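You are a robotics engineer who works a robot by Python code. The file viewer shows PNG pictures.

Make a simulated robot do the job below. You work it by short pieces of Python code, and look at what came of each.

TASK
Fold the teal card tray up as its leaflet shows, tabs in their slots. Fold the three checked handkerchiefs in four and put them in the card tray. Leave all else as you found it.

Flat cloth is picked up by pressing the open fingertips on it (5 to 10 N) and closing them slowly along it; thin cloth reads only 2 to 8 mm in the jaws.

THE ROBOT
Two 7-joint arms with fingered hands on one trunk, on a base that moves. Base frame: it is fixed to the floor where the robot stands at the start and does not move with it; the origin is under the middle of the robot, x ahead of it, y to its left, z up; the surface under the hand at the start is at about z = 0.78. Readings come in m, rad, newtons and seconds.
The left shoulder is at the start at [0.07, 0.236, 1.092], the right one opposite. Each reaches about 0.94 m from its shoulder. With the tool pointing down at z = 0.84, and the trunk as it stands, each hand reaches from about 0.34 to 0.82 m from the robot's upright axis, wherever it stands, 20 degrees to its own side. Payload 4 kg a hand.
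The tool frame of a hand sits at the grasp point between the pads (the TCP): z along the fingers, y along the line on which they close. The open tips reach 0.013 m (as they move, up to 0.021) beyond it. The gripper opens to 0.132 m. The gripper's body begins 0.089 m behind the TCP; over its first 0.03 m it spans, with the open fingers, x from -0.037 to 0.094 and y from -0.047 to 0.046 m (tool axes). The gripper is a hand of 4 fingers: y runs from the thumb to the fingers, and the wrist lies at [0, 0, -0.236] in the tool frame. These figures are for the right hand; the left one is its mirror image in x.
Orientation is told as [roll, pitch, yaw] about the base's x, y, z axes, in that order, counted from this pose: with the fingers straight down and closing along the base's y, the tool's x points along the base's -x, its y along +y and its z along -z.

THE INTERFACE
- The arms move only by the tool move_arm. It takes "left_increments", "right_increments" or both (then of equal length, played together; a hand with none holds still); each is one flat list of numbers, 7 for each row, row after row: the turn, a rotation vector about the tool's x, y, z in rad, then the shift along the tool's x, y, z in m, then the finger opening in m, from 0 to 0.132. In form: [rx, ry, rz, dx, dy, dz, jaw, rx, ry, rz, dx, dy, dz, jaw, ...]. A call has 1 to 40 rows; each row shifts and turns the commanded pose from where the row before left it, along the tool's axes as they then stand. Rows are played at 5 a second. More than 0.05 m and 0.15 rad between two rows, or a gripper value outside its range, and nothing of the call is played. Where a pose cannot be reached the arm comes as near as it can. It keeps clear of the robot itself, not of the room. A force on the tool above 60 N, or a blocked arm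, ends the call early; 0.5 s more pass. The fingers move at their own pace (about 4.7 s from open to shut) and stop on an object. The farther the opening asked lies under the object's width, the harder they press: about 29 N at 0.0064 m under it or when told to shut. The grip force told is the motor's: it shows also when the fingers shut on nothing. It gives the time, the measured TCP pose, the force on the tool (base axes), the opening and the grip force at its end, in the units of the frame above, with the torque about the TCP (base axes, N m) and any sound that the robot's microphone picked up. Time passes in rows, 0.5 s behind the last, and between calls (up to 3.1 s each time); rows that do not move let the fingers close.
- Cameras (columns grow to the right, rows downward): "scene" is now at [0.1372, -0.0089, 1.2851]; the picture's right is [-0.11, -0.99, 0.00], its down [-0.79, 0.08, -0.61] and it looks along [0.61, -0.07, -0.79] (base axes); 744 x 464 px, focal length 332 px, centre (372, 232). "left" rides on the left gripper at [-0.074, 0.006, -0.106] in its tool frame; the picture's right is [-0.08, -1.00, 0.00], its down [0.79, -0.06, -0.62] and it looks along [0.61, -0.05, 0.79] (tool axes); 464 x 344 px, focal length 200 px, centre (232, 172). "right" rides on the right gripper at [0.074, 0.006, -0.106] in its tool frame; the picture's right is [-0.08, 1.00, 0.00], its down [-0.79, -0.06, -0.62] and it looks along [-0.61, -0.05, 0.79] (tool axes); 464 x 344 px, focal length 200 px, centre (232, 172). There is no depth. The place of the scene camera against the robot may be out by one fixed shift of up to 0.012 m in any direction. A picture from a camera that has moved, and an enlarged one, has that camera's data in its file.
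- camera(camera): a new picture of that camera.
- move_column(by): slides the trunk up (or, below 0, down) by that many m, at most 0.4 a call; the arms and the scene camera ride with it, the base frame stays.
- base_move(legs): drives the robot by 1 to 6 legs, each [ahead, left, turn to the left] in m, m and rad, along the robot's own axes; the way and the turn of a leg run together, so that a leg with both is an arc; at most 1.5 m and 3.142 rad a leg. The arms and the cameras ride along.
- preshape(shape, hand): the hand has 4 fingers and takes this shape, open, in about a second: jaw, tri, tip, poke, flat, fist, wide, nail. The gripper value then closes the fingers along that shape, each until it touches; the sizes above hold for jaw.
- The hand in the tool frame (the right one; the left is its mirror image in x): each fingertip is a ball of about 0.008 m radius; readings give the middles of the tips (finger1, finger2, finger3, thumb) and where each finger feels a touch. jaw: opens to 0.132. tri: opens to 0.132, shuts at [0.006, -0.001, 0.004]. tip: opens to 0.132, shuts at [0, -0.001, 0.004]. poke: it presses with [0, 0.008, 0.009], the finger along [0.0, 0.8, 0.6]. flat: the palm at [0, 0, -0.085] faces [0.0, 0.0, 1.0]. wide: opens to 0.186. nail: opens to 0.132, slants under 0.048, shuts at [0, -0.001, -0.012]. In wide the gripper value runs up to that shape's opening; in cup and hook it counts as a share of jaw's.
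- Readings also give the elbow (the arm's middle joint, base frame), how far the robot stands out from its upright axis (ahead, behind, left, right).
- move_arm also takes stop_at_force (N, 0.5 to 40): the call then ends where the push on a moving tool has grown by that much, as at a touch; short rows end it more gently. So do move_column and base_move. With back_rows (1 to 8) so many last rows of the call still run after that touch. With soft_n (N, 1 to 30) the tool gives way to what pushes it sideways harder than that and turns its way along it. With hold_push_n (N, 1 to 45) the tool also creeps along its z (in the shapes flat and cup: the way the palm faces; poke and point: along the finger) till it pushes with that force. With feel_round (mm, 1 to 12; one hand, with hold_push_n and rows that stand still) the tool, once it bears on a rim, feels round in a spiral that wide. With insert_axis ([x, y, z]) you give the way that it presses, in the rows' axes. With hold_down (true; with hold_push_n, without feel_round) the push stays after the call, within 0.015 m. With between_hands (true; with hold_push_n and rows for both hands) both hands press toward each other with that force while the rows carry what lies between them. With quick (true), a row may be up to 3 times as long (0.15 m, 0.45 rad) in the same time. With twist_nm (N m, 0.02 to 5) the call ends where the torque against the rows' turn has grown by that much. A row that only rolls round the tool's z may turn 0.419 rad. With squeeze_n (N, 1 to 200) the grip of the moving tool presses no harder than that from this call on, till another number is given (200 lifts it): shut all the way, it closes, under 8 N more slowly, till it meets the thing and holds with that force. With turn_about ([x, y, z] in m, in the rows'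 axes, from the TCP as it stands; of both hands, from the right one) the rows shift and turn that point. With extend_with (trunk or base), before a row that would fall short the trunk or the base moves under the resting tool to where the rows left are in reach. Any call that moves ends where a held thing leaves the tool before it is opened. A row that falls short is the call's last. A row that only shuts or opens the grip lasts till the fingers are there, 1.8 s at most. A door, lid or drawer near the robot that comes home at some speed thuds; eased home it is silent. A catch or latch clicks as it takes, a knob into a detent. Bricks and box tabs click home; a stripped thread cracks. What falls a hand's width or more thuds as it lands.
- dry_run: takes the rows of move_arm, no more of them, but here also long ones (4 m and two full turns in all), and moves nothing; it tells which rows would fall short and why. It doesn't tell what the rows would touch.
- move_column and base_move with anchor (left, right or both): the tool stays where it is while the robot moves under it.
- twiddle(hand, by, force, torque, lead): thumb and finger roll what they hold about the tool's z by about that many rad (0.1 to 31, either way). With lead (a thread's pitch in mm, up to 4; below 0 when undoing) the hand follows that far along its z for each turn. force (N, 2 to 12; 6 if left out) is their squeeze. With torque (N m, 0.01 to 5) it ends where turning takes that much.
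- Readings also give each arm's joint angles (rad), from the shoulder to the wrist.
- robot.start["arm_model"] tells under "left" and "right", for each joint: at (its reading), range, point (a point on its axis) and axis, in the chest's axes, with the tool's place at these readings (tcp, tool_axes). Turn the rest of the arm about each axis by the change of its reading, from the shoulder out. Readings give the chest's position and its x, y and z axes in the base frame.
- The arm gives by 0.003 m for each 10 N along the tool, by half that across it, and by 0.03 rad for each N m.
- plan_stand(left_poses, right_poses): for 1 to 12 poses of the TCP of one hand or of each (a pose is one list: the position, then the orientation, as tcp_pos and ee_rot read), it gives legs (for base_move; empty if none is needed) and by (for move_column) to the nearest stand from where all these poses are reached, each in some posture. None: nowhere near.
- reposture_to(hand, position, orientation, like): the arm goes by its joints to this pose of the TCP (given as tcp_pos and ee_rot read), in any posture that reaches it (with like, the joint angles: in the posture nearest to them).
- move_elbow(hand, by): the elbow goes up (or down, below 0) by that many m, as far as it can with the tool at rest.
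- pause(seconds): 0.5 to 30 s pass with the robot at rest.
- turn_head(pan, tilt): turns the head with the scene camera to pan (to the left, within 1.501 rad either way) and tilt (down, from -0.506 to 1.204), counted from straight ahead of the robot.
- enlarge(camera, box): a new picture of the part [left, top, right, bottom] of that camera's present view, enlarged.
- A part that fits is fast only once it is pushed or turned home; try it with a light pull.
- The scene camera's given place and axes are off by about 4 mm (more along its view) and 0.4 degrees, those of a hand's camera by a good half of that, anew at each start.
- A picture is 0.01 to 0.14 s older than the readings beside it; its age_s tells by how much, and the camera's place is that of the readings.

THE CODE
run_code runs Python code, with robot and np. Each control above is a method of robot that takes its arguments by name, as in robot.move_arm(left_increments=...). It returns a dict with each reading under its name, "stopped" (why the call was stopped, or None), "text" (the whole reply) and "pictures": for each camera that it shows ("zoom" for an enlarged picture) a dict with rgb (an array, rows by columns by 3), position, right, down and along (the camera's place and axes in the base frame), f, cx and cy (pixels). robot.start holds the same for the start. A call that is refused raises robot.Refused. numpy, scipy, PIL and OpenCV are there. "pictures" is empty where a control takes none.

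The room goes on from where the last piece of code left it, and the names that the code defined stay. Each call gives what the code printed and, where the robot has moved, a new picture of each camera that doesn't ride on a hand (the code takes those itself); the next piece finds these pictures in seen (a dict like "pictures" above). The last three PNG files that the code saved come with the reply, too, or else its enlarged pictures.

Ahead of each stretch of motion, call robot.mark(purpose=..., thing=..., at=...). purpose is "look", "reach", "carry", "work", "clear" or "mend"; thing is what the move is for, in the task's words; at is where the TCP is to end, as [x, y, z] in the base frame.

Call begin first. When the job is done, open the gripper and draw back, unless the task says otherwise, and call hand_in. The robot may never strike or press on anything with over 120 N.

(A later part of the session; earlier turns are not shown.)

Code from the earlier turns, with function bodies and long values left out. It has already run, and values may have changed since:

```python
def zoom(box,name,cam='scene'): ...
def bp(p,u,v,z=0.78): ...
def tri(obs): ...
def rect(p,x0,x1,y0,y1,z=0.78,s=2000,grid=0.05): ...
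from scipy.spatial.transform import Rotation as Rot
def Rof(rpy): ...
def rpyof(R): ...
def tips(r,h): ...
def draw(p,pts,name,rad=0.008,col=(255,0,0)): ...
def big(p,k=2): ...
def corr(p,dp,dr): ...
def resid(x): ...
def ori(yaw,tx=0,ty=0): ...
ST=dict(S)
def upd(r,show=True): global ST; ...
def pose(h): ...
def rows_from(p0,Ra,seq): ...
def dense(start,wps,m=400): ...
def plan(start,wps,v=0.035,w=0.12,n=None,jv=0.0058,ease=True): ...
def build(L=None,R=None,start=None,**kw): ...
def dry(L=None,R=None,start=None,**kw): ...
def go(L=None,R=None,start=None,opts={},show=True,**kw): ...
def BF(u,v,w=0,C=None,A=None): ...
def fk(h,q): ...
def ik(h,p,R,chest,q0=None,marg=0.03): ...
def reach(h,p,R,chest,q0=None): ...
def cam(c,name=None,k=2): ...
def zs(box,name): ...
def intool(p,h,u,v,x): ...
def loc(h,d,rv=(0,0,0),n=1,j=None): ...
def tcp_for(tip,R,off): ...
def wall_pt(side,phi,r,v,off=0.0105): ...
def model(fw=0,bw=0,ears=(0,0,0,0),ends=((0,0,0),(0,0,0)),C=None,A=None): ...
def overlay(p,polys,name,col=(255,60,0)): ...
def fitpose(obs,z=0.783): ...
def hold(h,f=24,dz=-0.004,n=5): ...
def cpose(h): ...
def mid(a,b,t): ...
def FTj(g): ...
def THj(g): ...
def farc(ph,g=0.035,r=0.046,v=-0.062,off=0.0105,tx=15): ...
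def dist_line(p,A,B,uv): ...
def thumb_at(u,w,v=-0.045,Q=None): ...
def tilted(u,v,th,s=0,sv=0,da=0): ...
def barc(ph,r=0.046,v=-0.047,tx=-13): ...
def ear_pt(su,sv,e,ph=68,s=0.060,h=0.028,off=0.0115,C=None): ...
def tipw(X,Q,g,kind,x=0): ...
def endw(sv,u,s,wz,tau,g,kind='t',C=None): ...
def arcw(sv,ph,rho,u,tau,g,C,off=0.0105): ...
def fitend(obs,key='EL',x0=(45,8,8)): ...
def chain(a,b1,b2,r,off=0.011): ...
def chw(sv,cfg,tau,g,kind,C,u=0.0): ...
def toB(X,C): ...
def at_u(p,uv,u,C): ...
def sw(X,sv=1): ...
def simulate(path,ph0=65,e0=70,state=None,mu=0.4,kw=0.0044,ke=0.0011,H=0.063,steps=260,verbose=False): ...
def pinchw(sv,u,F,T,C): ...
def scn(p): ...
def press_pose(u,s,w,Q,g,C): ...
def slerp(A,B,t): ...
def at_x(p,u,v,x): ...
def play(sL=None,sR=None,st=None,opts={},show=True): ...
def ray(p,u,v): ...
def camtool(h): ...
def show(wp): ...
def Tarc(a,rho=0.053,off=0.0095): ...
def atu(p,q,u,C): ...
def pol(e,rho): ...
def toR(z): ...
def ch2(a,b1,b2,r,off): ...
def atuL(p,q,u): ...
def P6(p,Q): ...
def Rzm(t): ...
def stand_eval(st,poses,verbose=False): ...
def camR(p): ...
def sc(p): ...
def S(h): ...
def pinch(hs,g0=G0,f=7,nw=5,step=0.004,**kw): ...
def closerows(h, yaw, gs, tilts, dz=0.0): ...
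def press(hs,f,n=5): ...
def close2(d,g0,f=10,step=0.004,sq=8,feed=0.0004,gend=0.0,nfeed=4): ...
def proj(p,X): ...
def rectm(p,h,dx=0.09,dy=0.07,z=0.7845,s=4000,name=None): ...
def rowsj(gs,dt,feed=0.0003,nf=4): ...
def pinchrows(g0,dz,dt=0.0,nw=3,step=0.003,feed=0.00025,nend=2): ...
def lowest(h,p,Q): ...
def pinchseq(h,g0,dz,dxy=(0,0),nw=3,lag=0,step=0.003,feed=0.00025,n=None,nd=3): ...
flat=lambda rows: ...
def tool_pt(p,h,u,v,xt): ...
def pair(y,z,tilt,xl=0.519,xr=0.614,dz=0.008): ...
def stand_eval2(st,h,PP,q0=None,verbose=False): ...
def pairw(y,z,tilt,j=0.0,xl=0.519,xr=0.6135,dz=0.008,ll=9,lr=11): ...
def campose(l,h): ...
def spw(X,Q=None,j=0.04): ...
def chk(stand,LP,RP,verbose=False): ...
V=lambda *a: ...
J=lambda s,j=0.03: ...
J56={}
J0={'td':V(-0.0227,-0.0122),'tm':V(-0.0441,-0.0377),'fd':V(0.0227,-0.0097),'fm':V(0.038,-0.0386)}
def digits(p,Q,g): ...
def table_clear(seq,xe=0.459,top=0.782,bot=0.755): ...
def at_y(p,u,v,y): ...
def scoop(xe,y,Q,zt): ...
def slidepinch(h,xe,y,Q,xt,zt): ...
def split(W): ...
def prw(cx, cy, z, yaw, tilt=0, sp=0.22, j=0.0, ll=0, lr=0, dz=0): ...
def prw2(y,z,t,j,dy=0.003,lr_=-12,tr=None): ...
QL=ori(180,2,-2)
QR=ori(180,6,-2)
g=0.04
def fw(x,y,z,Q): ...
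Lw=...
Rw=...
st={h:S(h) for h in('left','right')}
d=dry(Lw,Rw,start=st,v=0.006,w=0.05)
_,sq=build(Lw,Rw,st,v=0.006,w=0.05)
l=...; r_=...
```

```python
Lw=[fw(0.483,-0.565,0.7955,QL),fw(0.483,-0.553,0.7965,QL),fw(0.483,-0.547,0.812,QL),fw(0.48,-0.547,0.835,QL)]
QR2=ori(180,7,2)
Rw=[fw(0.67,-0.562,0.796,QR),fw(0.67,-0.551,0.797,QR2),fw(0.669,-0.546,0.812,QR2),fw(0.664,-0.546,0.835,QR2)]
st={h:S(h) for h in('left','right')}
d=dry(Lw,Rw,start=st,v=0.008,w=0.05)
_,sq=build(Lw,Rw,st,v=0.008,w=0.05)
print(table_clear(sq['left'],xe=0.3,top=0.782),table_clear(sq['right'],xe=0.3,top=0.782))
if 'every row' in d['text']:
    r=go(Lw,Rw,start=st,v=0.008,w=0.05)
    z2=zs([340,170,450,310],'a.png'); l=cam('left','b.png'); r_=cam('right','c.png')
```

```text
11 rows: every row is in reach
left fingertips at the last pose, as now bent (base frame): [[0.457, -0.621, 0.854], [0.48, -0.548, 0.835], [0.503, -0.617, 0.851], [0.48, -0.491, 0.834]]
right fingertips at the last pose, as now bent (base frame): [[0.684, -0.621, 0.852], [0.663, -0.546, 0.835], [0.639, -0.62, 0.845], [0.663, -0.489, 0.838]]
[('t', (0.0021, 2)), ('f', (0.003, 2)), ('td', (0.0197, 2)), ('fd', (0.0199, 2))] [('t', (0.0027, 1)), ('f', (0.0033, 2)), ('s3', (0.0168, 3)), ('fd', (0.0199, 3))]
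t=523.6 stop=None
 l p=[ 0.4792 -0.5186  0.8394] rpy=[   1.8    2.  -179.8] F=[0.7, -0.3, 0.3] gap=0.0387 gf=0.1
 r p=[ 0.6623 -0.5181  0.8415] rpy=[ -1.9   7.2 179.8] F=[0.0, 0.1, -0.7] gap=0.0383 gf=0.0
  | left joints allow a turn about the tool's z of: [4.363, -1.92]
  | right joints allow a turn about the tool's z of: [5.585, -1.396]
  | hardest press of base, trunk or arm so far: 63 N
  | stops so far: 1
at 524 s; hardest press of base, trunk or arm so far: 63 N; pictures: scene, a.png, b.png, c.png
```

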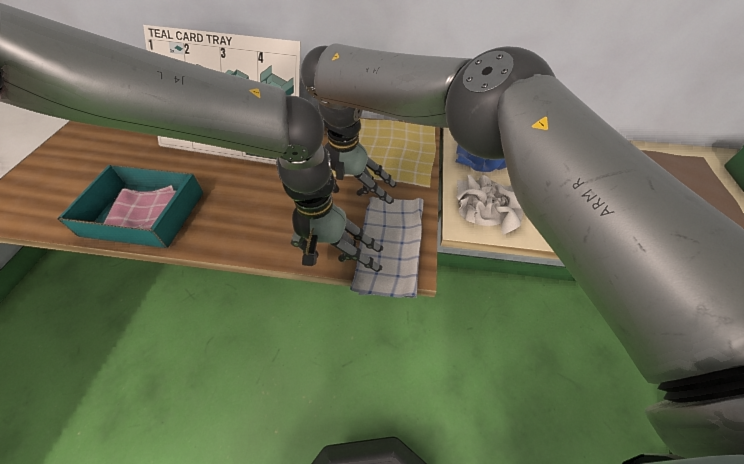

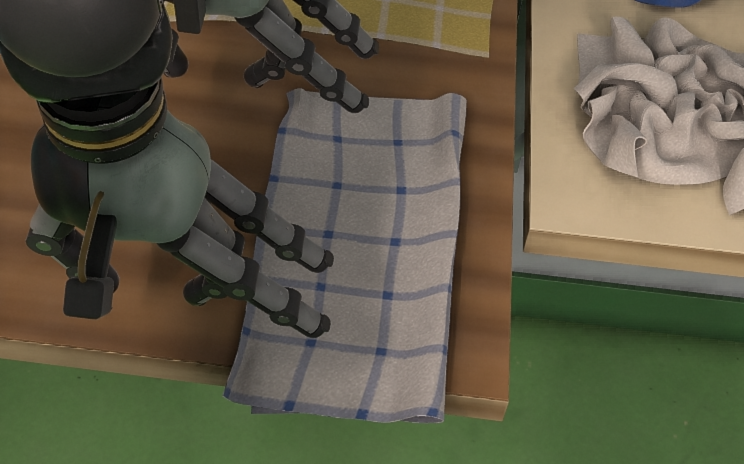

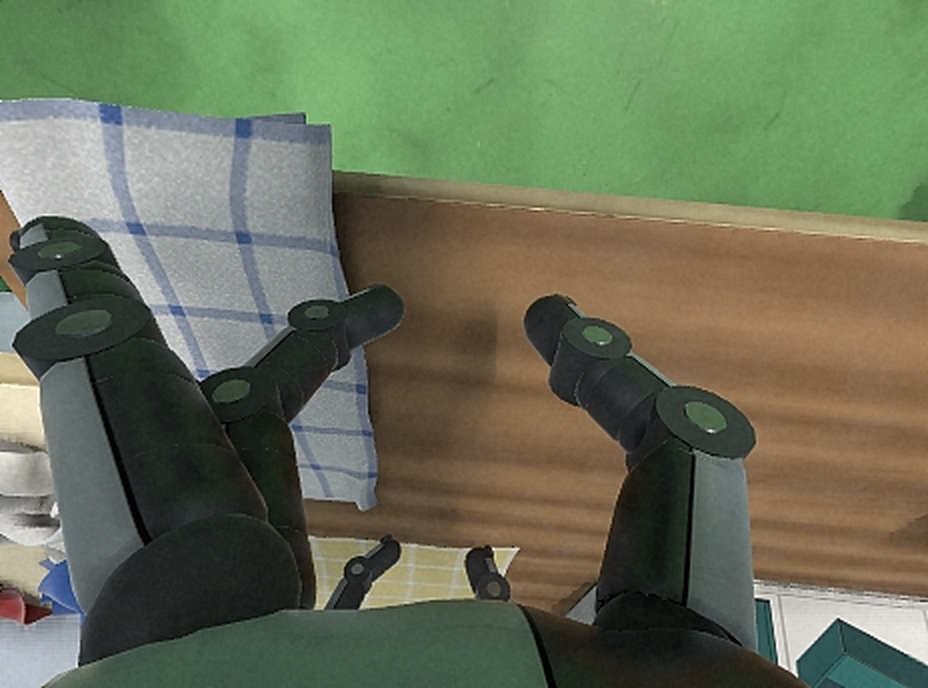

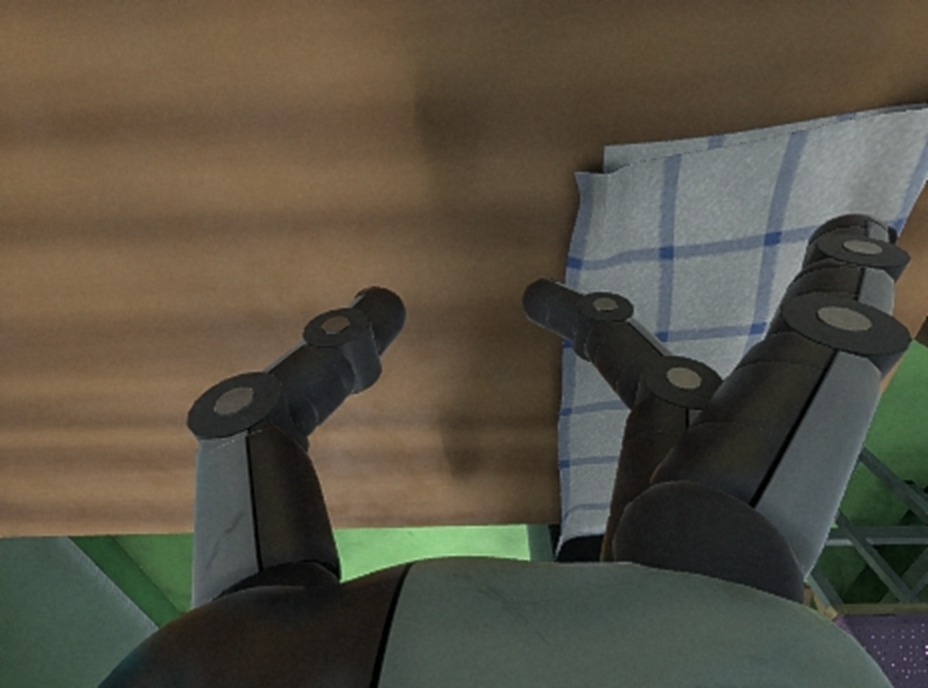

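```python
print('bottom corner',bp(l,305,113,.7835),'top corner',bp(l,331,126,.787),'top edge',bp(l,245,119,.787),bp(l,110,104,.789),bp(l,20,99,.79))
print('table edge',bp(l,400,198,.7815),bp(l,700,222,.7815))
print('scene: top corner',bp(z2,225,398,.787),'bottom corner',bp(z2,251,413,.7835),'fold',bp(z2,443,421,.786),'edge',bp(z2,200,366,.7815),bp(z2,470,397,.7815))
print('far: ',bp(r_,605,146,.7835),bp(r_,577,172,.787))
print(J0,J56)
Q=ori(90,35,0)
for g in (0.045,0.03,0.015,0.0):
    D_=digits(np.zeros(3),Q,g); print(g,{k:np.round((v-D_['f'])[[0,2]],4).tolist() for k,v in D_.items() if k in('t','td','fd','fm','s1','sg1','sd1')})
```

```text
bottom corner [ 0.4354 -0.5818  0.7835] top corner [ 0.438 -0.572  0.787] top edge [ 0.4384 -0.602   0.787 ] [ 0.4372 -0.6465  0.789 ] [ 0.4381 -0.6761  0.79  ]
table edge [ 0.4633 -0.5492  0.7815] [ 0.4619 -0.4262  0.7815]
scene: top corner [ 0.4364 -0.568   0.787 ] bottom corner [ 0.4306 -0.5851  0.7835] fold [ 0.4423 -0.7007  0.786 ] edge [ 0.4587 -0.5474  0.7815] [ 0.4635 -0.7163  0.7815]
far:  [ 0.7042 -0.5729  0.7835] [ 0.6962 -0.5622  0.787 ]
{'td': array([-0.0227, -0.0122]), 'tm': array([-0.0441, -0.0377]), 'fd': array([ 0.0227, -0.0097]), 'fm': array([ 0.038 , -0.0386])} {'td': array([-0.0415, -0.0146]), 'tm': array([-0.0571, -0.0433]), 'fd': array([ 0.0465, -0.0122]), 'fm': array([ 0.0518, -0.0429])}
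0.045 {'td': [0.045, 0.0548], 'fd': [-0.0188, 0.0072], 'fm': [-0.0422, 0.0279], 't': [0.0502, 0.0364], 's1': [-0.0687, -0.0274], 'sd1': [-0.0628, -0.0008]}
0.03 {'td': [0.0351, 0.0471], 'fd': [-0.0194, 0.006], 'fm': [-0.0447, 0.0248], 't': [0.0379, 0.0278], 's1': [-0.0749, -0.0317], 'sd1': [-0.069, -0.0051]}
0.015 {'td': [0.0252, 0.0394], 'fd': [-0.0199, 0.0048], 'fm': [-0.0471, 0.0216], 't': [0.0256, 0.0192], 's1': [-0.081, -0.036], 'sd1': [-0.0751, -0.0094]}
0.0 {'td': [0.0153, 0.0317], 'fd': [-0.0205, 0.0036], 'fm': [-0.0496, 0.0185], 't': [0.0134, 0.0106], 's1': [-0.0872, -0.0403], 'sd1': [-0.0812, -0.0137], 'sg1': [-0.0579, -0.0393]}
at 524 s; hardest press of base, trunk or arm so far: 63 N; pictures: none, as the robot has not moved
```

```python
xe=0.463; yL,yR=-0.602,-0.688; g=0.045
QeL=ori(90,35,-11); QeR=ori(90,35,11)
print(QeL@[0,0,1],QeL@[0,1,0],QeR@[0,0,1],QeR@[0,1,0])
def edgeQ(lean,tilt=35):
    # closing axis kept in the x-z plane; lean about the closing axis
    Q=ori(90,tilt,0); return Q@Rot.from_rotvec([0,np.radians(lean),0]).as_matrix()
print(edgeQ(11)@[0,0,1],edgeQ(11)@[0,1,0])
sgn=1 if (edgeQ(11)@[0,0,1])[1]>0 else -1
QeL=edgeQ(-11*sgn); QeR=edgeQ(11*sgn)
a1,b1=prw(0.545,-0.565,0.862,158,3,sp=0.185,j=0.042,ll=3,lr=-3)
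a2,b2=prw(0.49,-0.62,0.868,122,14,sp=0.15,j=g,ll=6,lr=5)
Lw=[a1,a2,tipw([xe-0.046,yL,0.815],edgeQ(-11*sgn,31),g,'f'),tipw([xe-0.046,yL,0.766],QeL,g,'f')]
Rw=[b1,b2,tipw([xe-0.046,yR,0.815],edgeQ(11*sgn,31),g,'f'),tipw([xe-0.046,yR,0.766],QeR,g,'f')]
st={h:S(h) for h in('left','right')}
d=dry(Lw,Rw,start=st,v=0.025,w=0.11)
_,sq=build(Lw,Rw,st,v=0.025,w=0.11)
print(table_clear(sq['left'],xe=0.435,top=0.79,bot=0.78),table_clear(sq['right'],xe=0.435,top=0.79,bot=0.78))
def hh(sa,sb):
    out=[]
    for (p1,Q1,g1),(p2,Q2,g2) in zip(sa,sb):
        def sph(p,Q,g):
            s=[(v,0.011) for v in digits(p,Q,g).values()]
            s+=[(p+Q@np.array([0,0,-z]),0.045) for z in(0.11,0.15,0.19,0.236)]
            return s
        A=sph(p1,Q1,g1);B=sph(p2,Q2,g2)
        out.append(min(np.linalg.norm(a-b)-ra-rb for a,ra in A for b,rb in B))
    return np.round(out,3)
print(hh(sq['left'],sq['right'])); print(Lw[-1][0],Rw[-1][0])
```

```text
[ 0.57   -0.1791 -0.8019] [-0.8197 -0.0567 -0.57  ] [ 0.57    0.1791 -0.8019] [-0.8197  0.0567 -0.57  ]
[ 0.563  -0.1908 -0.8041] [-0.8192  0.     -0.5736]
20 rows: every row is in reach
left fingertips at the last pose, as now bent (base frame): [[0.352, -0.577, 0.735], [0.42, -0.603, 0.767], [0.353, -0.623, 0.741], [0.466, -0.603, 0.801]]
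right fingertips at the last pose, as now bent (base frame): [[0.352, -0.714, 0.734], [0.42, -0.688, 0.767], [0.349, -0.669, 0.741], [0.466, -0.689, 0.8]]
[('t', (0.0019, 19)), ('f', (0.0079, 17)), ('td', (0.02, 19)), ('fd', (0.0261, 18))] [('t', (0.0019, 19)), ('f', (0.008, 17)), ('td', (0.02, 19)), ('fd', (0.0263, 18))]
[0.075 0.081 0.088 0.093 0.096 0.095 0.094 0.092 0.09  0.087 0.083 0.074
 0.061 0.047 0.035 0.028 0.025 0.025 0.025 0.025]
[ 0.4392 -0.601   0.7875] [ 0.4392 -0.689   0.7875]
at 524 s; hardest press of base, trunk or arm so far: 63 N; pictures: scene
```

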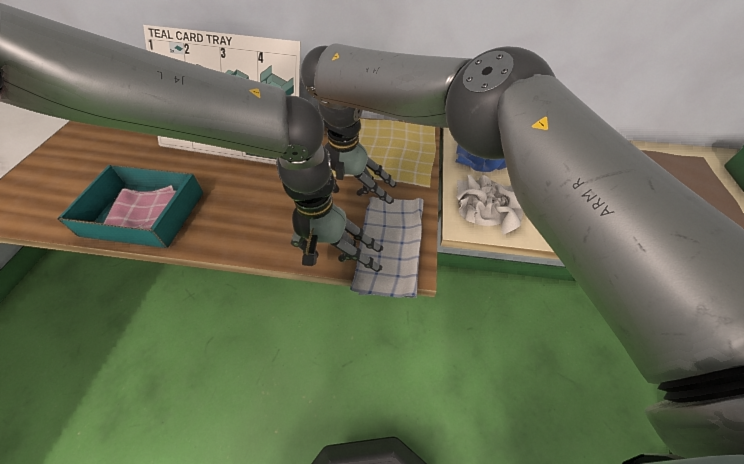

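```python
robot.mark(purpose='reach',thing='end of the half-folded white handkerchief',at=[float(v) for v in Lw[-1][0]])
r=go(Lw,Rw,start=st,v=0.025,w=0.11)
print(ST['left_joint angles'],ST['right_joint angles'])
l=cam('left','b.png'); r_=cam('right','c.png')
```

```text
t=528.6 stop=None
 l p=[ 0.4394 -0.602   0.7874] rpy=[-35.7   9.   83.7] F=[0.4, -0.4, 0.4] gap=0.0428 gf=0.0
 r p=[ 0.4403 -0.6893  0.7868] rpy=[-35.3  -9.3  96.6] F=[0.0, -0.1, -0.4] gap=0.0428 gf=0.1
  | left joints allow a turn about the tool's z of: [2.967, -6.283]
  | right joints allow a turn about the tool's z of: [2.618, -3.665]
  | hardest press of base, trunk or arm so far: 63 N
  | stops so far: 1
[1.703, 0.169, -2.248, 2.096, -0.644, -0.785, -0.216] [1.599, 0.422, -2.208, 2.321, -1.23, -1.018, 0.529]
at 529 s; hardest press of base, trunk or arm so far: 63 N; pictures: scene, b.png, c.png
```

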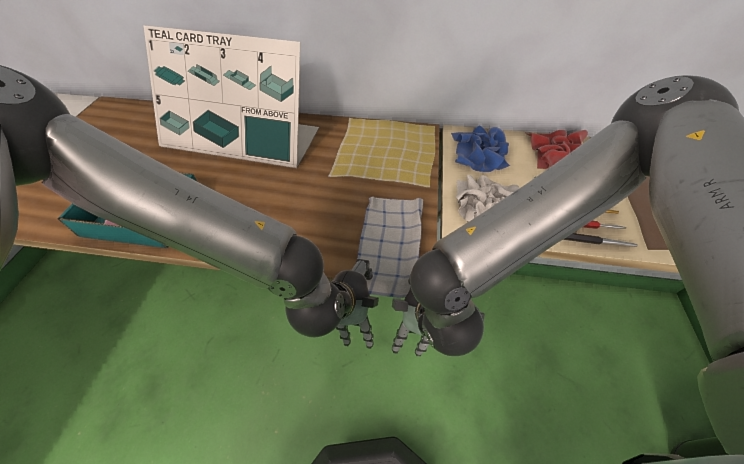

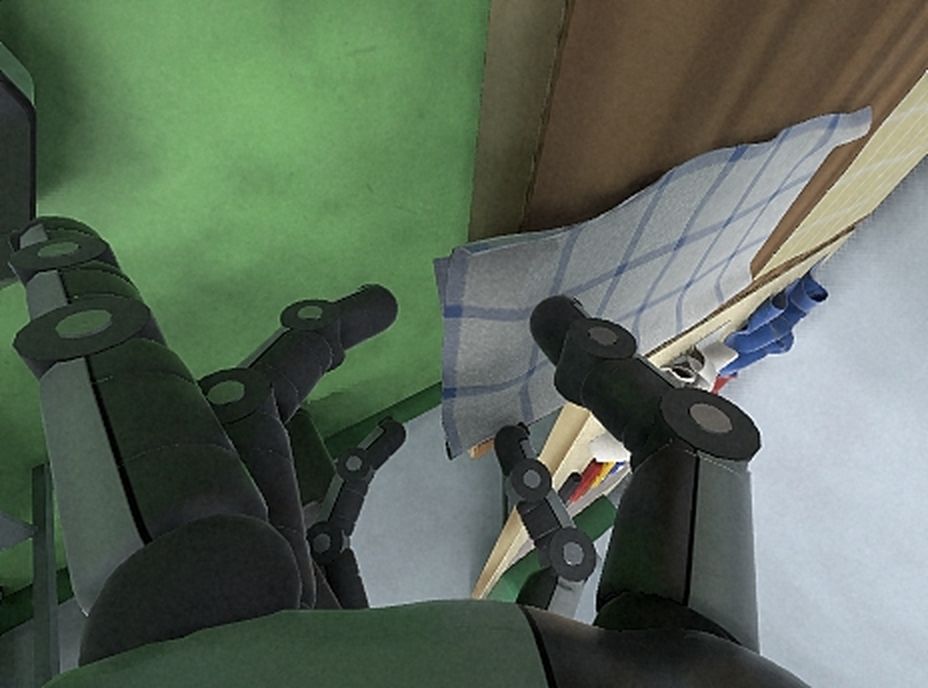

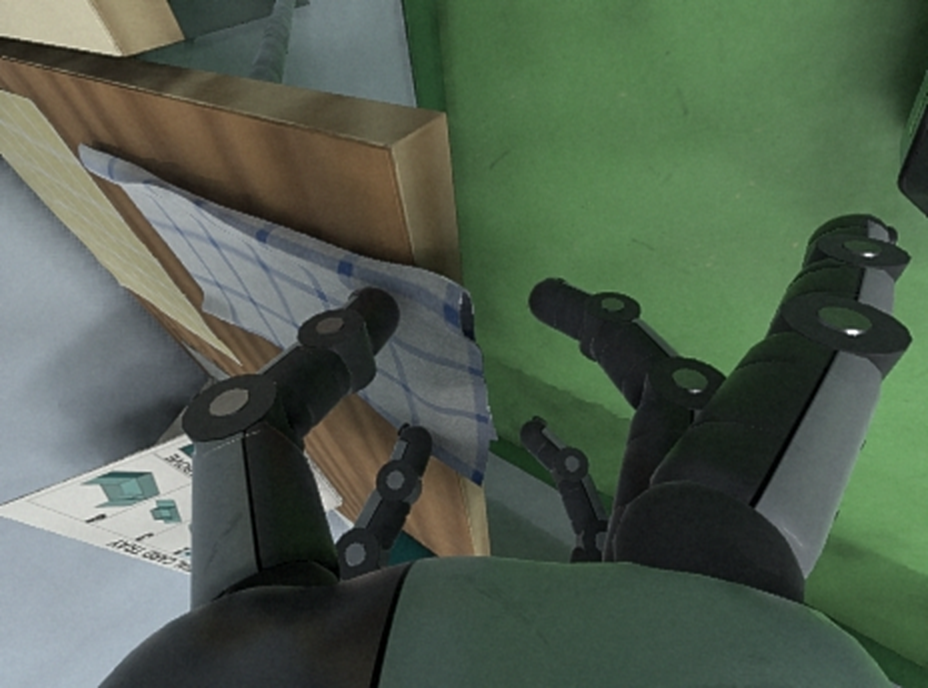

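```python
p=cam('scene')
print('bottom corner',tri([(l,434,260),(r_,497,438)]),' top corner',tri([(l,455,248),(r_,483,487)]),' fold',tri([(l,449,459),(r_,465,291)]))
print('L edge top',bp(l,568,10,.7815),bp(l,530,205,.7815),'bot',bp(l,489,10,.7585),bp(l,469,230,.7585))
print('R edge top',bp(r_,392,150,.7825),bp(r_,412,255,.7825),'bot',bp(r_,446,113,.7595),bp(r_,459,270,.7595))
for h in('left','right'): print(h,np.round(tips(ST,h)[[1,3]],4))
print('tips tri: Lf',tri([(l,378,305),(r_,533,435)]),'Rf',tri([(l,394,435),(r_,549,299)]),'Lt',tri([(l,555,320),(r_,416,441)]),'Rt',tri([(l,511,442),(r_,375,312)]))
z1=zoom([180,100,300,240],'a.png','left'); z2=zoom([170,110,290,250],'b.png','right')
```

```text
bottom corner (array([ 0.4374, -0.5876,  0.7728]), [np.float64(0.0006256131241907853), np.float64(0.0006256131241909391)])  top corner (array([ 0.4328, -0.5694,  0.7925]), [np.float64(0.002243288659034787), np.float64(0.0022432886590347447)])  fold (array([ 0.439 , -0.7027,  0.7871]), [np.float64(0.0003189096899555418), np.float64(0.0003189096899555572)])
L edge top [ 0.4627 -0.5268  0.7815] [ 0.464  -0.5716  0.7815] bot [ 0.4598 -0.5308  0.7585] [ 0.4602 -0.5923  0.7585]
R edge top [ 0.4612 -0.7379  0.7825] [ 0.4622 -0.7043  0.7825] bot [ 0.4603 -0.739   0.7595] [ 0.4619 -0.6817  0.7595]
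left [[ 0.4167 -0.603   0.7659]
 [ 0.4666 -0.6028  0.8017]]
right [[ 0.4186 -0.6886  0.7655]
 [ 0.4674 -0.6883  0.8009]]
tips tri: Lf (array([ 0.4194, -0.6017,  0.7683]), [np.float64(0.000562570933269418), np.float64(0.0005625709332693667)]) Rf (array([ 0.4201, -0.6913,  0.7666]), [np.float64(0.0003112766039975147), np.float64(0.00031127660399755095)]) Lt (array([ 0.4664, -0.6033,  0.8019]), [np.float64(0.0004460406736297932), np.float64(0.00044604067362950366)]) Rt (array([ 0.4668, -0.6915,  0.8003]), [np.float64(0.00020186578162536759), np.float64(0.00020186578162528662)])
at 529 s; hardest press of base, trunk or arm so far: 63 N; pictures: a.png, b.png
```

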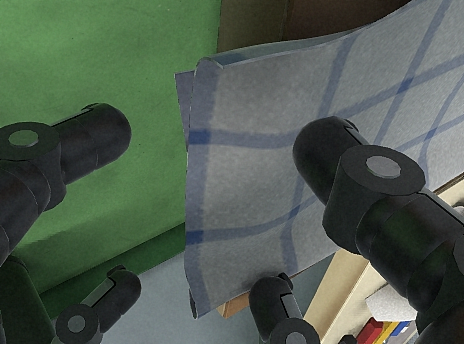

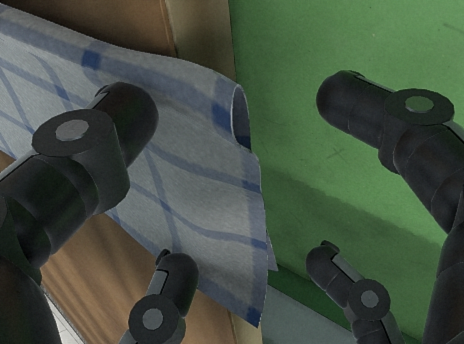

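```python
def underseq(y,Q,xe,x0,z0,g0,dz=0):
    xi=xe-0.0128
    P=[(x0+0.002,z0-0.003,g0+0.004),(x0+0.006,0.759,0.053),(xe-0.032,0.757,0.057),(xe-0.025,0.757,0.057),(xe-0.018,0.7575,0.057),(xi-0.001,0.760,0.053)]
    for g_ in np.arange(0.0485,0.002,-0.0045): P.append((xi,0.801-0.5736*(g_+0.017),g_))
    P+=[(xi,0.7912,0.0)]*4
    return [tipw([x,y,z+dz],Q,g_,'f') for x,z,g_ in P]
st={h:S(h) for h in('left','right')}
sL=underseq(-0.603,QeL,0.462,0.417,0.766,0.045); sR=underseq(-0.688,QeR,0.4615,0.4175,0.766,0.045,dz=0.001)
print(table_clear(sL,xe=0.462),table_clear(sR,xe=0.4615))
d=robot.dry_run(left_increments=rows_from(*st['left'][:2],sL),right_increments=rows_from(*st['right'][:2],sR)); print(d['text'])
if 'every row' in d['text']:
    robot.mark(purpose='reach',thing='end of the half-folded white handkerchief',at=[float(v) for v in sL[-1][0]])
    r=play(sL,sR,st,opts=dict(squeeze_n=8))
    l=cam('left','b.png'); r_=cam('right','c.png')
```

```text
[('f', (0.0023, 13)), ('t', (0.0075, 1)), ('fd', (0.0208, 6)), ('td', (0.0252, 1))] [('f', (0.0023, 12)), ('t', (0.0085, 1)), ('fd', (0.0208, 6)), ('td', (0.0262, 1))]
every row is in reach
left fingertips at the last pose, as now bent (base frame): [[0.365, -0.577, 0.747], [0.431, -0.603, 0.779], [0.365, -0.623, 0.754], [0.481, -0.603, 0.815]]
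right fingertips at the last pose, as now bent (base frame): [[0.364, -0.714, 0.748], [0.43, -0.688, 0.78], [0.361, -0.668, 0.754], [0.479, -0.689, 0.816]]
t=533.3 stop=None
 l p=[ 0.4529 -0.6022  0.8003] rpy=[-35.7   9.   83.7] F=[0.7, -0.3, 0.3] gap=0.0000 gf=8.2
 r p=[ 0.4517 -0.6896  0.8009] rpy=[-35.8  -8.9  96.1] F=[-0.1, 0.1, -0.6] gap=0.0060 gf=8.3
  | left joints allow a turn about the tool's z of: [2.967, -6.283]
  | right joints allow a turn about the tool's z of: [2.618, -3.665]
  | hardest press of base, trunk or arm so far: 63 N
  | stops so far: 1
at 533 s; hardest press of base, trunk or arm so far: 63 N; pictures: scene, b.png, c.png
```

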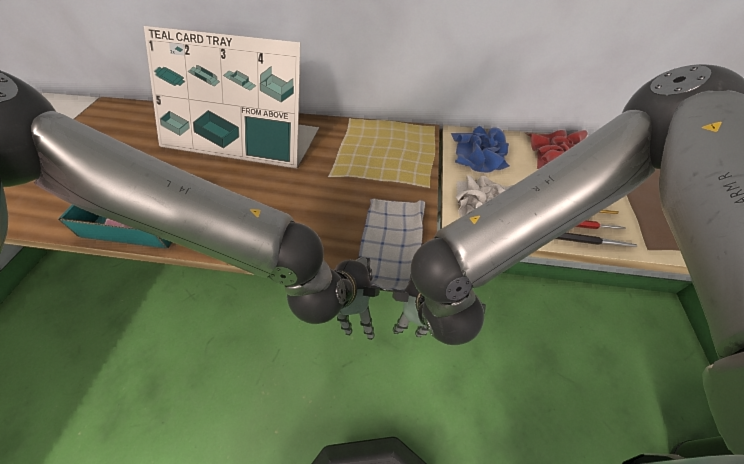

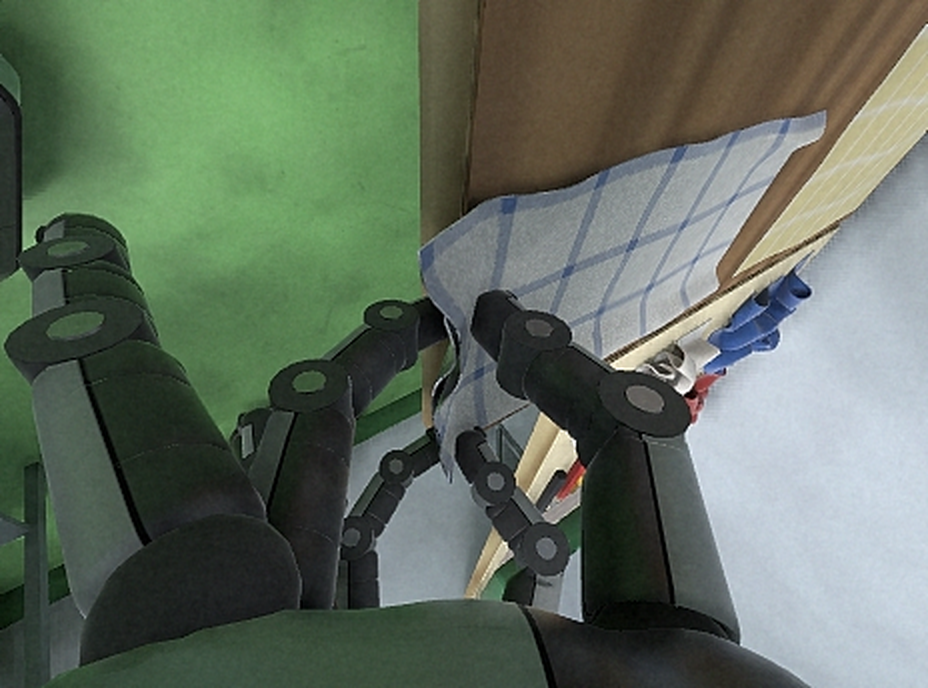

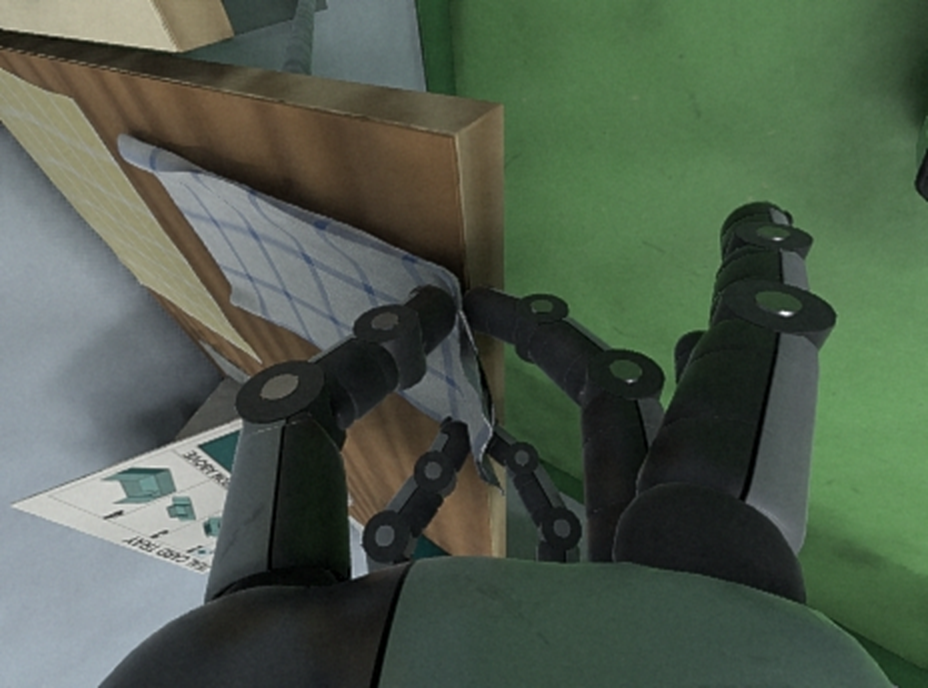

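```python
print(ST['left_fingertips'],ST['right_fingertips'])
print([ln for ln in ST['text'].split('\n') if 'touch' in ln])
z1=zoom([185,100,275,250],'a.png','left'); z2=zoom([205,190,275,255],'b.png','right'); z3=zoom([195,125,275,205],'c.png','right')
```

```text
[[-0.0228, 0.0982, -0.0086], [0.0011, 0.0058, 0.0052], [0.0232, 0.097, -0.008], [0.0007, -0.0098, 0.0033]] [[0.023, 0.0853, 0.001], [-0.0004, 0.0075, 0.0044], [-0.0225, 0.0813, 0.0016], [-0.0002, -0.0104, 0.0032]]
[]
at 533 s; hardest press of base, trunk or arm so far: 63 N; pictures: a.png, b.png, c.png
```

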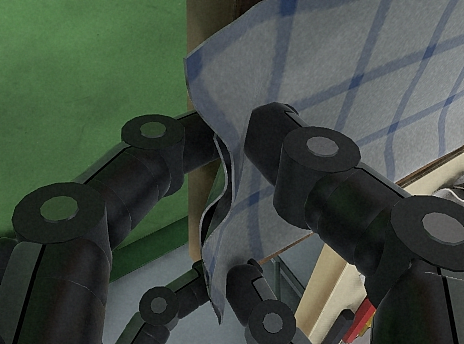

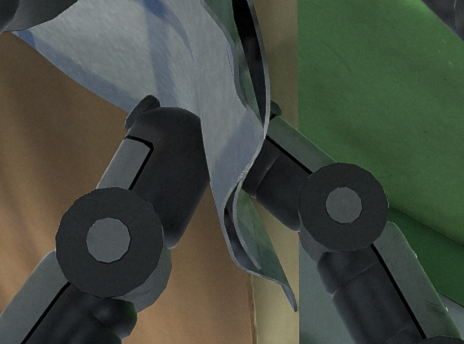

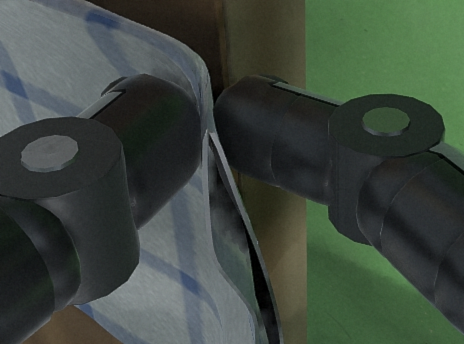

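```python
sp=0.0875
def prq(cx,cy,z,yaw,tilt=0,j=0.0,ll=10,lr=10,sp=0.0875,dz=0):
    a=np.radians(yaw-90); n=np.array([-np.sin(a),np.cos(a),0]); c=np.array([cx,cy,z])
    Rz=Rot.from_rotvec([0,0,a]).as_matrix()
    return (c+n*sp/2+[0,0,dz/2],Rz@edgeQ(-ll*sgn,tilt),j),(c-n*sp/2-[0,0,dz/2],Rz@edgeQ(lr*sgn,tilt),j)
st={h:S(h) for h in('left','right')}
print(st['left'][0],st['right'][0])
W=[prq(0.455,-0.645,0.84,90,27,ll=11,lr=11),prq(0.47,-0.643,0.93,90,13),prq(0.495,-0.635,1.03,95,4),prq(0.50,-0.615,1.09,125,0),prq(0.499,-0.595,1.12,160,0),prq(0.498,-0.585,1.125,180,0,ll=11,lr=9)]
Lw,Rw=split(W)
d=dry(Lw,Rw,start=st,v=0.025,w=0.1)
_,sq=build(Lw,Rw,st,v=0.025,w=0.1)
print([round(float(np.linalg.norm(a[0]-b[0])),3) for a,b in zip(sq['left'],sq['right'])]); print(hh(sq['left'],sq['right']))
```

```text
[ 0.4529 -0.6022  0.8003] [ 0.4517 -0.6896  0.8009]
27 rows: every row is in reach
left fingertips at the last pose, as now bent (base frame): [[0.431, -0.682, 1.128], [0.456, -0.59, 1.119], [0.476, -0.682, 1.137], [0.456, -0.574, 1.121]]
right fingertips at the last pose, as now bent (base frame): [[0.565, -0.67, 1.12], [0.541, -0.592, 1.121], [0.519, -0.667, 1.126], [0.541, -0.574, 1.122]]
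[0.087, 0.087, 0.088, 0.088, 0.088, 0.087, 0.088, 0.088, 0.088, 0.088, 0.088, 0.087, 0.088, 0.088, 0.088, 0.088, 0.087, 0.086, 0.086, 0.087, 0.087, 0.088, 0.087, 0.087, 0.087, 0.087, 0.087]
[0.018 0.019 0.019 0.019 0.019 0.019 0.019 0.019 0.019 0.019 0.019 0.019
 0.019 0.019 0.019 0.019 0.018 0.018 0.018 0.018 0.019 0.019 0.019 0.018
 0.018 0.019 0.019]
at 533 s; hardest press of base, trunk or arm so far: 63 N; pictures: scene
```

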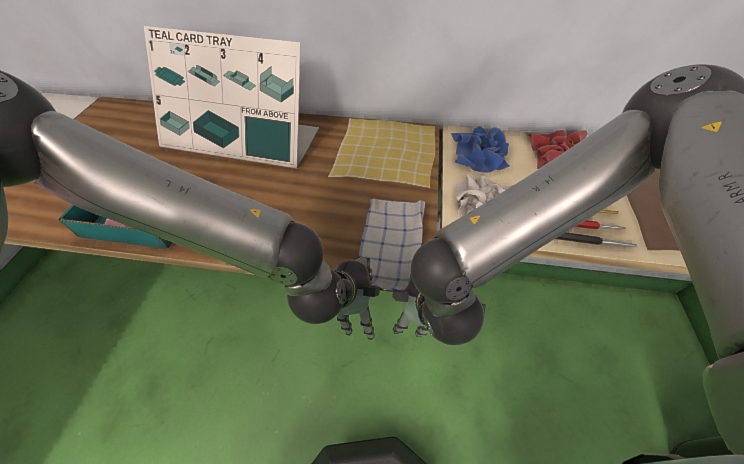

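```python
W0=[prq(0.455,-0.645,0.835,90,28,ll=11,lr=11),prq(0.462,-0.645,0.875,90,21,ll=10.5,lr=10.5)]
Lw0,Rw0=split(W0)
robot.mark(purpose='carry',thing='white checked handkerchief to the tray',at=[0.454,-0.585,1.125])
r=go(Lw0,Rw0,start=st,v=0.02,w=0.1)
print(ST['left_fingertips'])
l=cam('left','b.png'); r_=cam('right','c.png'); z2=zoom([185,100,275,250],'a.png','left')
```

```text
t=535.1 stop=None
 l p=[ 0.4622 -0.6016  0.8748] rpy=[-21.2   9.7  86.1] F=[0.3, -0.3, 0.1] gap=0.0000 gf=8.1
 r p=[ 0.4615 -0.689   0.8754] rpy=[-21.   -9.9  93.9] F=[0.0, 0.3, -0.8] gap=0.0059 gf=7.2
  | left joints allow a turn about the tool's z of: [3.142, -3.316]
  | right joints allow a turn about the tool's z of: [2.793, -3.316]
  | hardest press of base, trunk or arm so far: 63 N
  | stops so far: 1
[[-0.0231, 0.0774, 0.0036], [0.0011, 0.0058, 0.0052], [0.0228, 0.0783, 0.0034], [0.0007, -0.0098, 0.0033]]
at 535 s; hardest press of base, trunk or arm so far: 63 N; pictures: scene, b.png, c.png, a.png
```

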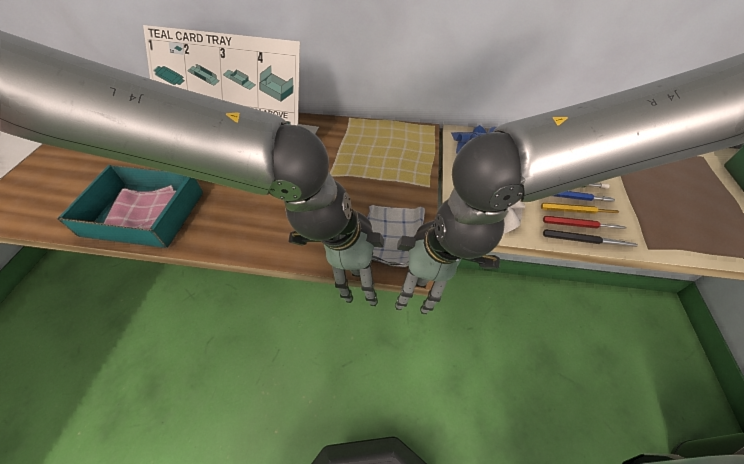

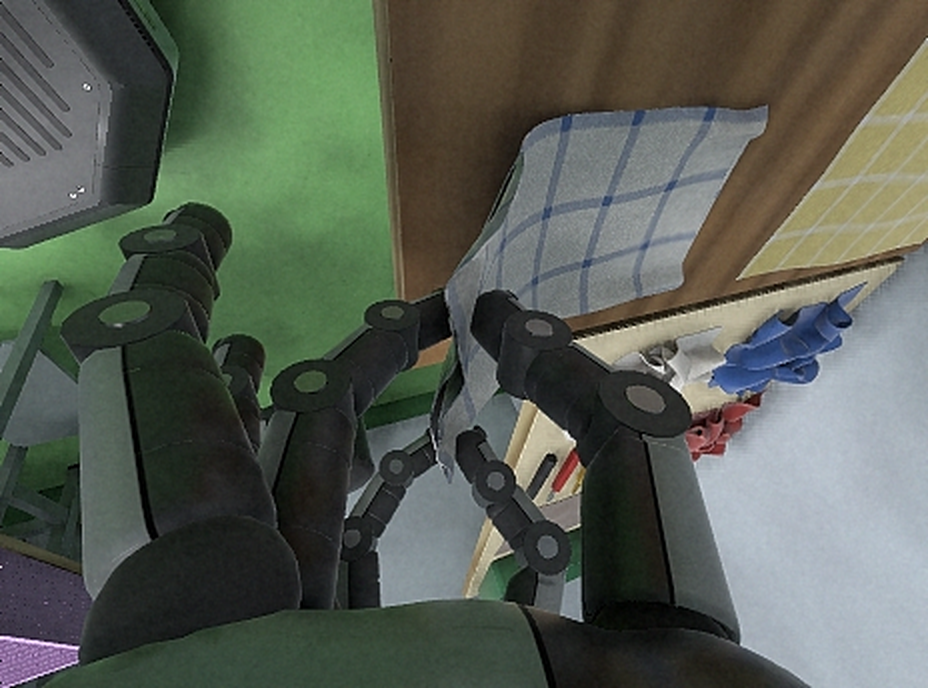

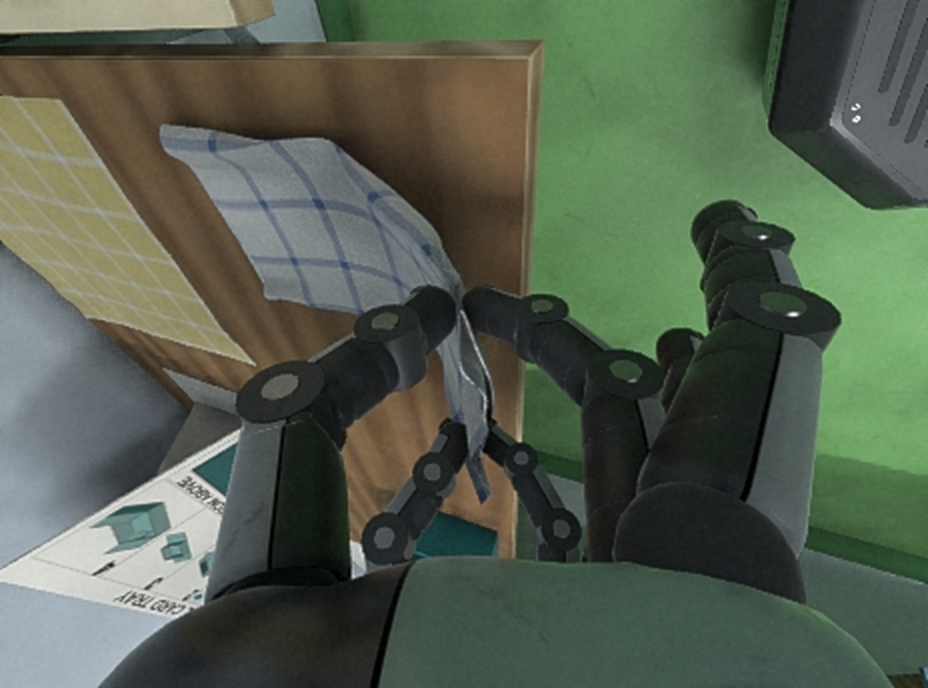

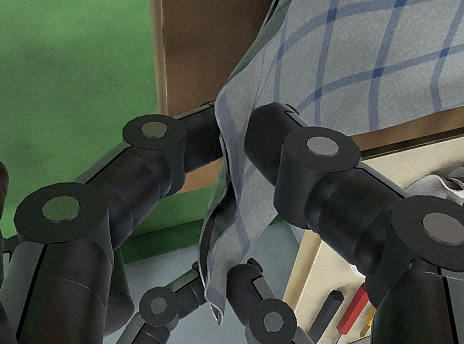

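```python
W=[prq(0.475,-0.643,0.94,90,12),prq(0.497,-0.635,1.03,93,4),prq(0.50,-0.615,1.09,125,0),prq(0.499,-0.595,1.12,160,0),prq(0.498,-0.585,1.125,180,0,ll=11,lr=9)]
Lw,Rw=split(W); st={h:S(h) for h in('left','right')}
d=dry(Lw,Rw,start=st,v=0.022,w=0.09)
if 'every row' in d['text']:
    r=go(Lw,Rw,start=st,v=0.022,w=0.09)
    p=cam('scene','a.png'); l=cam('left','b.png'); r_=cam('right','c.png')
    print(ST['text'])
```

```text
27 rows: every row is in reach
left fingertips at the last pose, as now bent (base frame): [[0.433, -0.66, 1.116], [0.456, -0.589, 1.118], [0.478, -0.661, 1.125], [0.455, -0.573, 1.12]]
right fingertips at the last pose, as now bent (base frame): [[0.563, -0.662, 1.118], [0.541, -0.591, 1.121], [0.518, -0.662, 1.124], [0.541, -0.573, 1.121]]
t=541.6 stop=None
 l p=[ 0.4545 -0.5831  1.1243] rpy=[  0.2  10.9 179.8] F=[0.3, -0.2, 0.5] gap=0.0000 gf=7.6
 r p=[ 0.5413 -0.5841  1.1254] rpy=[  0.1  -8.6 179.9] F=[-0.4, 0.5, -0.4] gap=0.0058 gf=7.5
  | left joints allow a turn about the tool's z of: [4.887, -1.571]
  | right joints allow a turn about the tool's z of: [4.887, -1.571]
  | hardest press of base, trunk or arm so far: 63 N
  | stops so far: 1
time: 541.6
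left_tcp_pos: [0.4545, -0.5831, 1.1243]
left_ee_rot: [0.004, 0.19, 3.138]
left_force: [0.3, -0.2, 0.5]
left_torque: [0.03, 0.07, 0.0]
left_finger_gap: 0.0
left_finger_force: 7.6
left_shape: tip
left_fingertips: [[-0.0231, 0.0774, 0.0036], [0.0011, 0.0058, 0.0052], [0.0228, 0.0783, 0.0034], [0.0007, -0.0098, 0.0033]]
left_joint angles: [2.414, 0.157, -1.848, 1.766, -1.211, 0.6, 1.382]
left_elbow: [0.2121, -0.3482, 1.4499]
right_tcp_pos: [0.5413, -0.5841, 1.1254]
right_ee_rot: [0.002, -0.15, 3.14]
right_force: [-0.4, 0.5, -0.4]
right_torque: [-0.06, -0.05, 0.01]
right_finger_gap: 0.0058
right_finger_force: 7.5
right_shape: tip
right_fingertips: [[0.0232, 0.0775, 0.0045], [-0.0004, 0.0075, 0.0044], [-0.0231, 0.0777, 0.0045], [-0.0002, -0.0104, 0.0032]]
right_joint angles: [2.412, -0.014, -2.384, 1.253, -1.148, 1.182, -1.765]
right_elbow: [0.3439, -0.7989, 1.4401]
left joints allow a turn about the tool's z of: [4.887, -1.571]
right joints allow a turn about the tool's z of: [4.887, -1.571]
trunk travel left (down, up): [-0.675, 0.265]
robot x, y, heading: [-0.0175, -0.6772, 0.266]
stands out: [0.68, 0.29, 0.32, 0.3]
chest position: [-0.0136, -0.6788, 1.1959]
chest axes: [[0.9655, 0.2604, -0.0036], [-0.2604, 0.9655, 0.0001], [0.0035, 0.0008, 1.0]]
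head pan, tilt: [-0.106, 0.906]
hardest press of base, trunk or arm so far: 63 N
stops so far: 1
at 542 s; hardest press of base, trunk or arm so far: 63 N; pictures: scene, a.png, b.png, c.png
```

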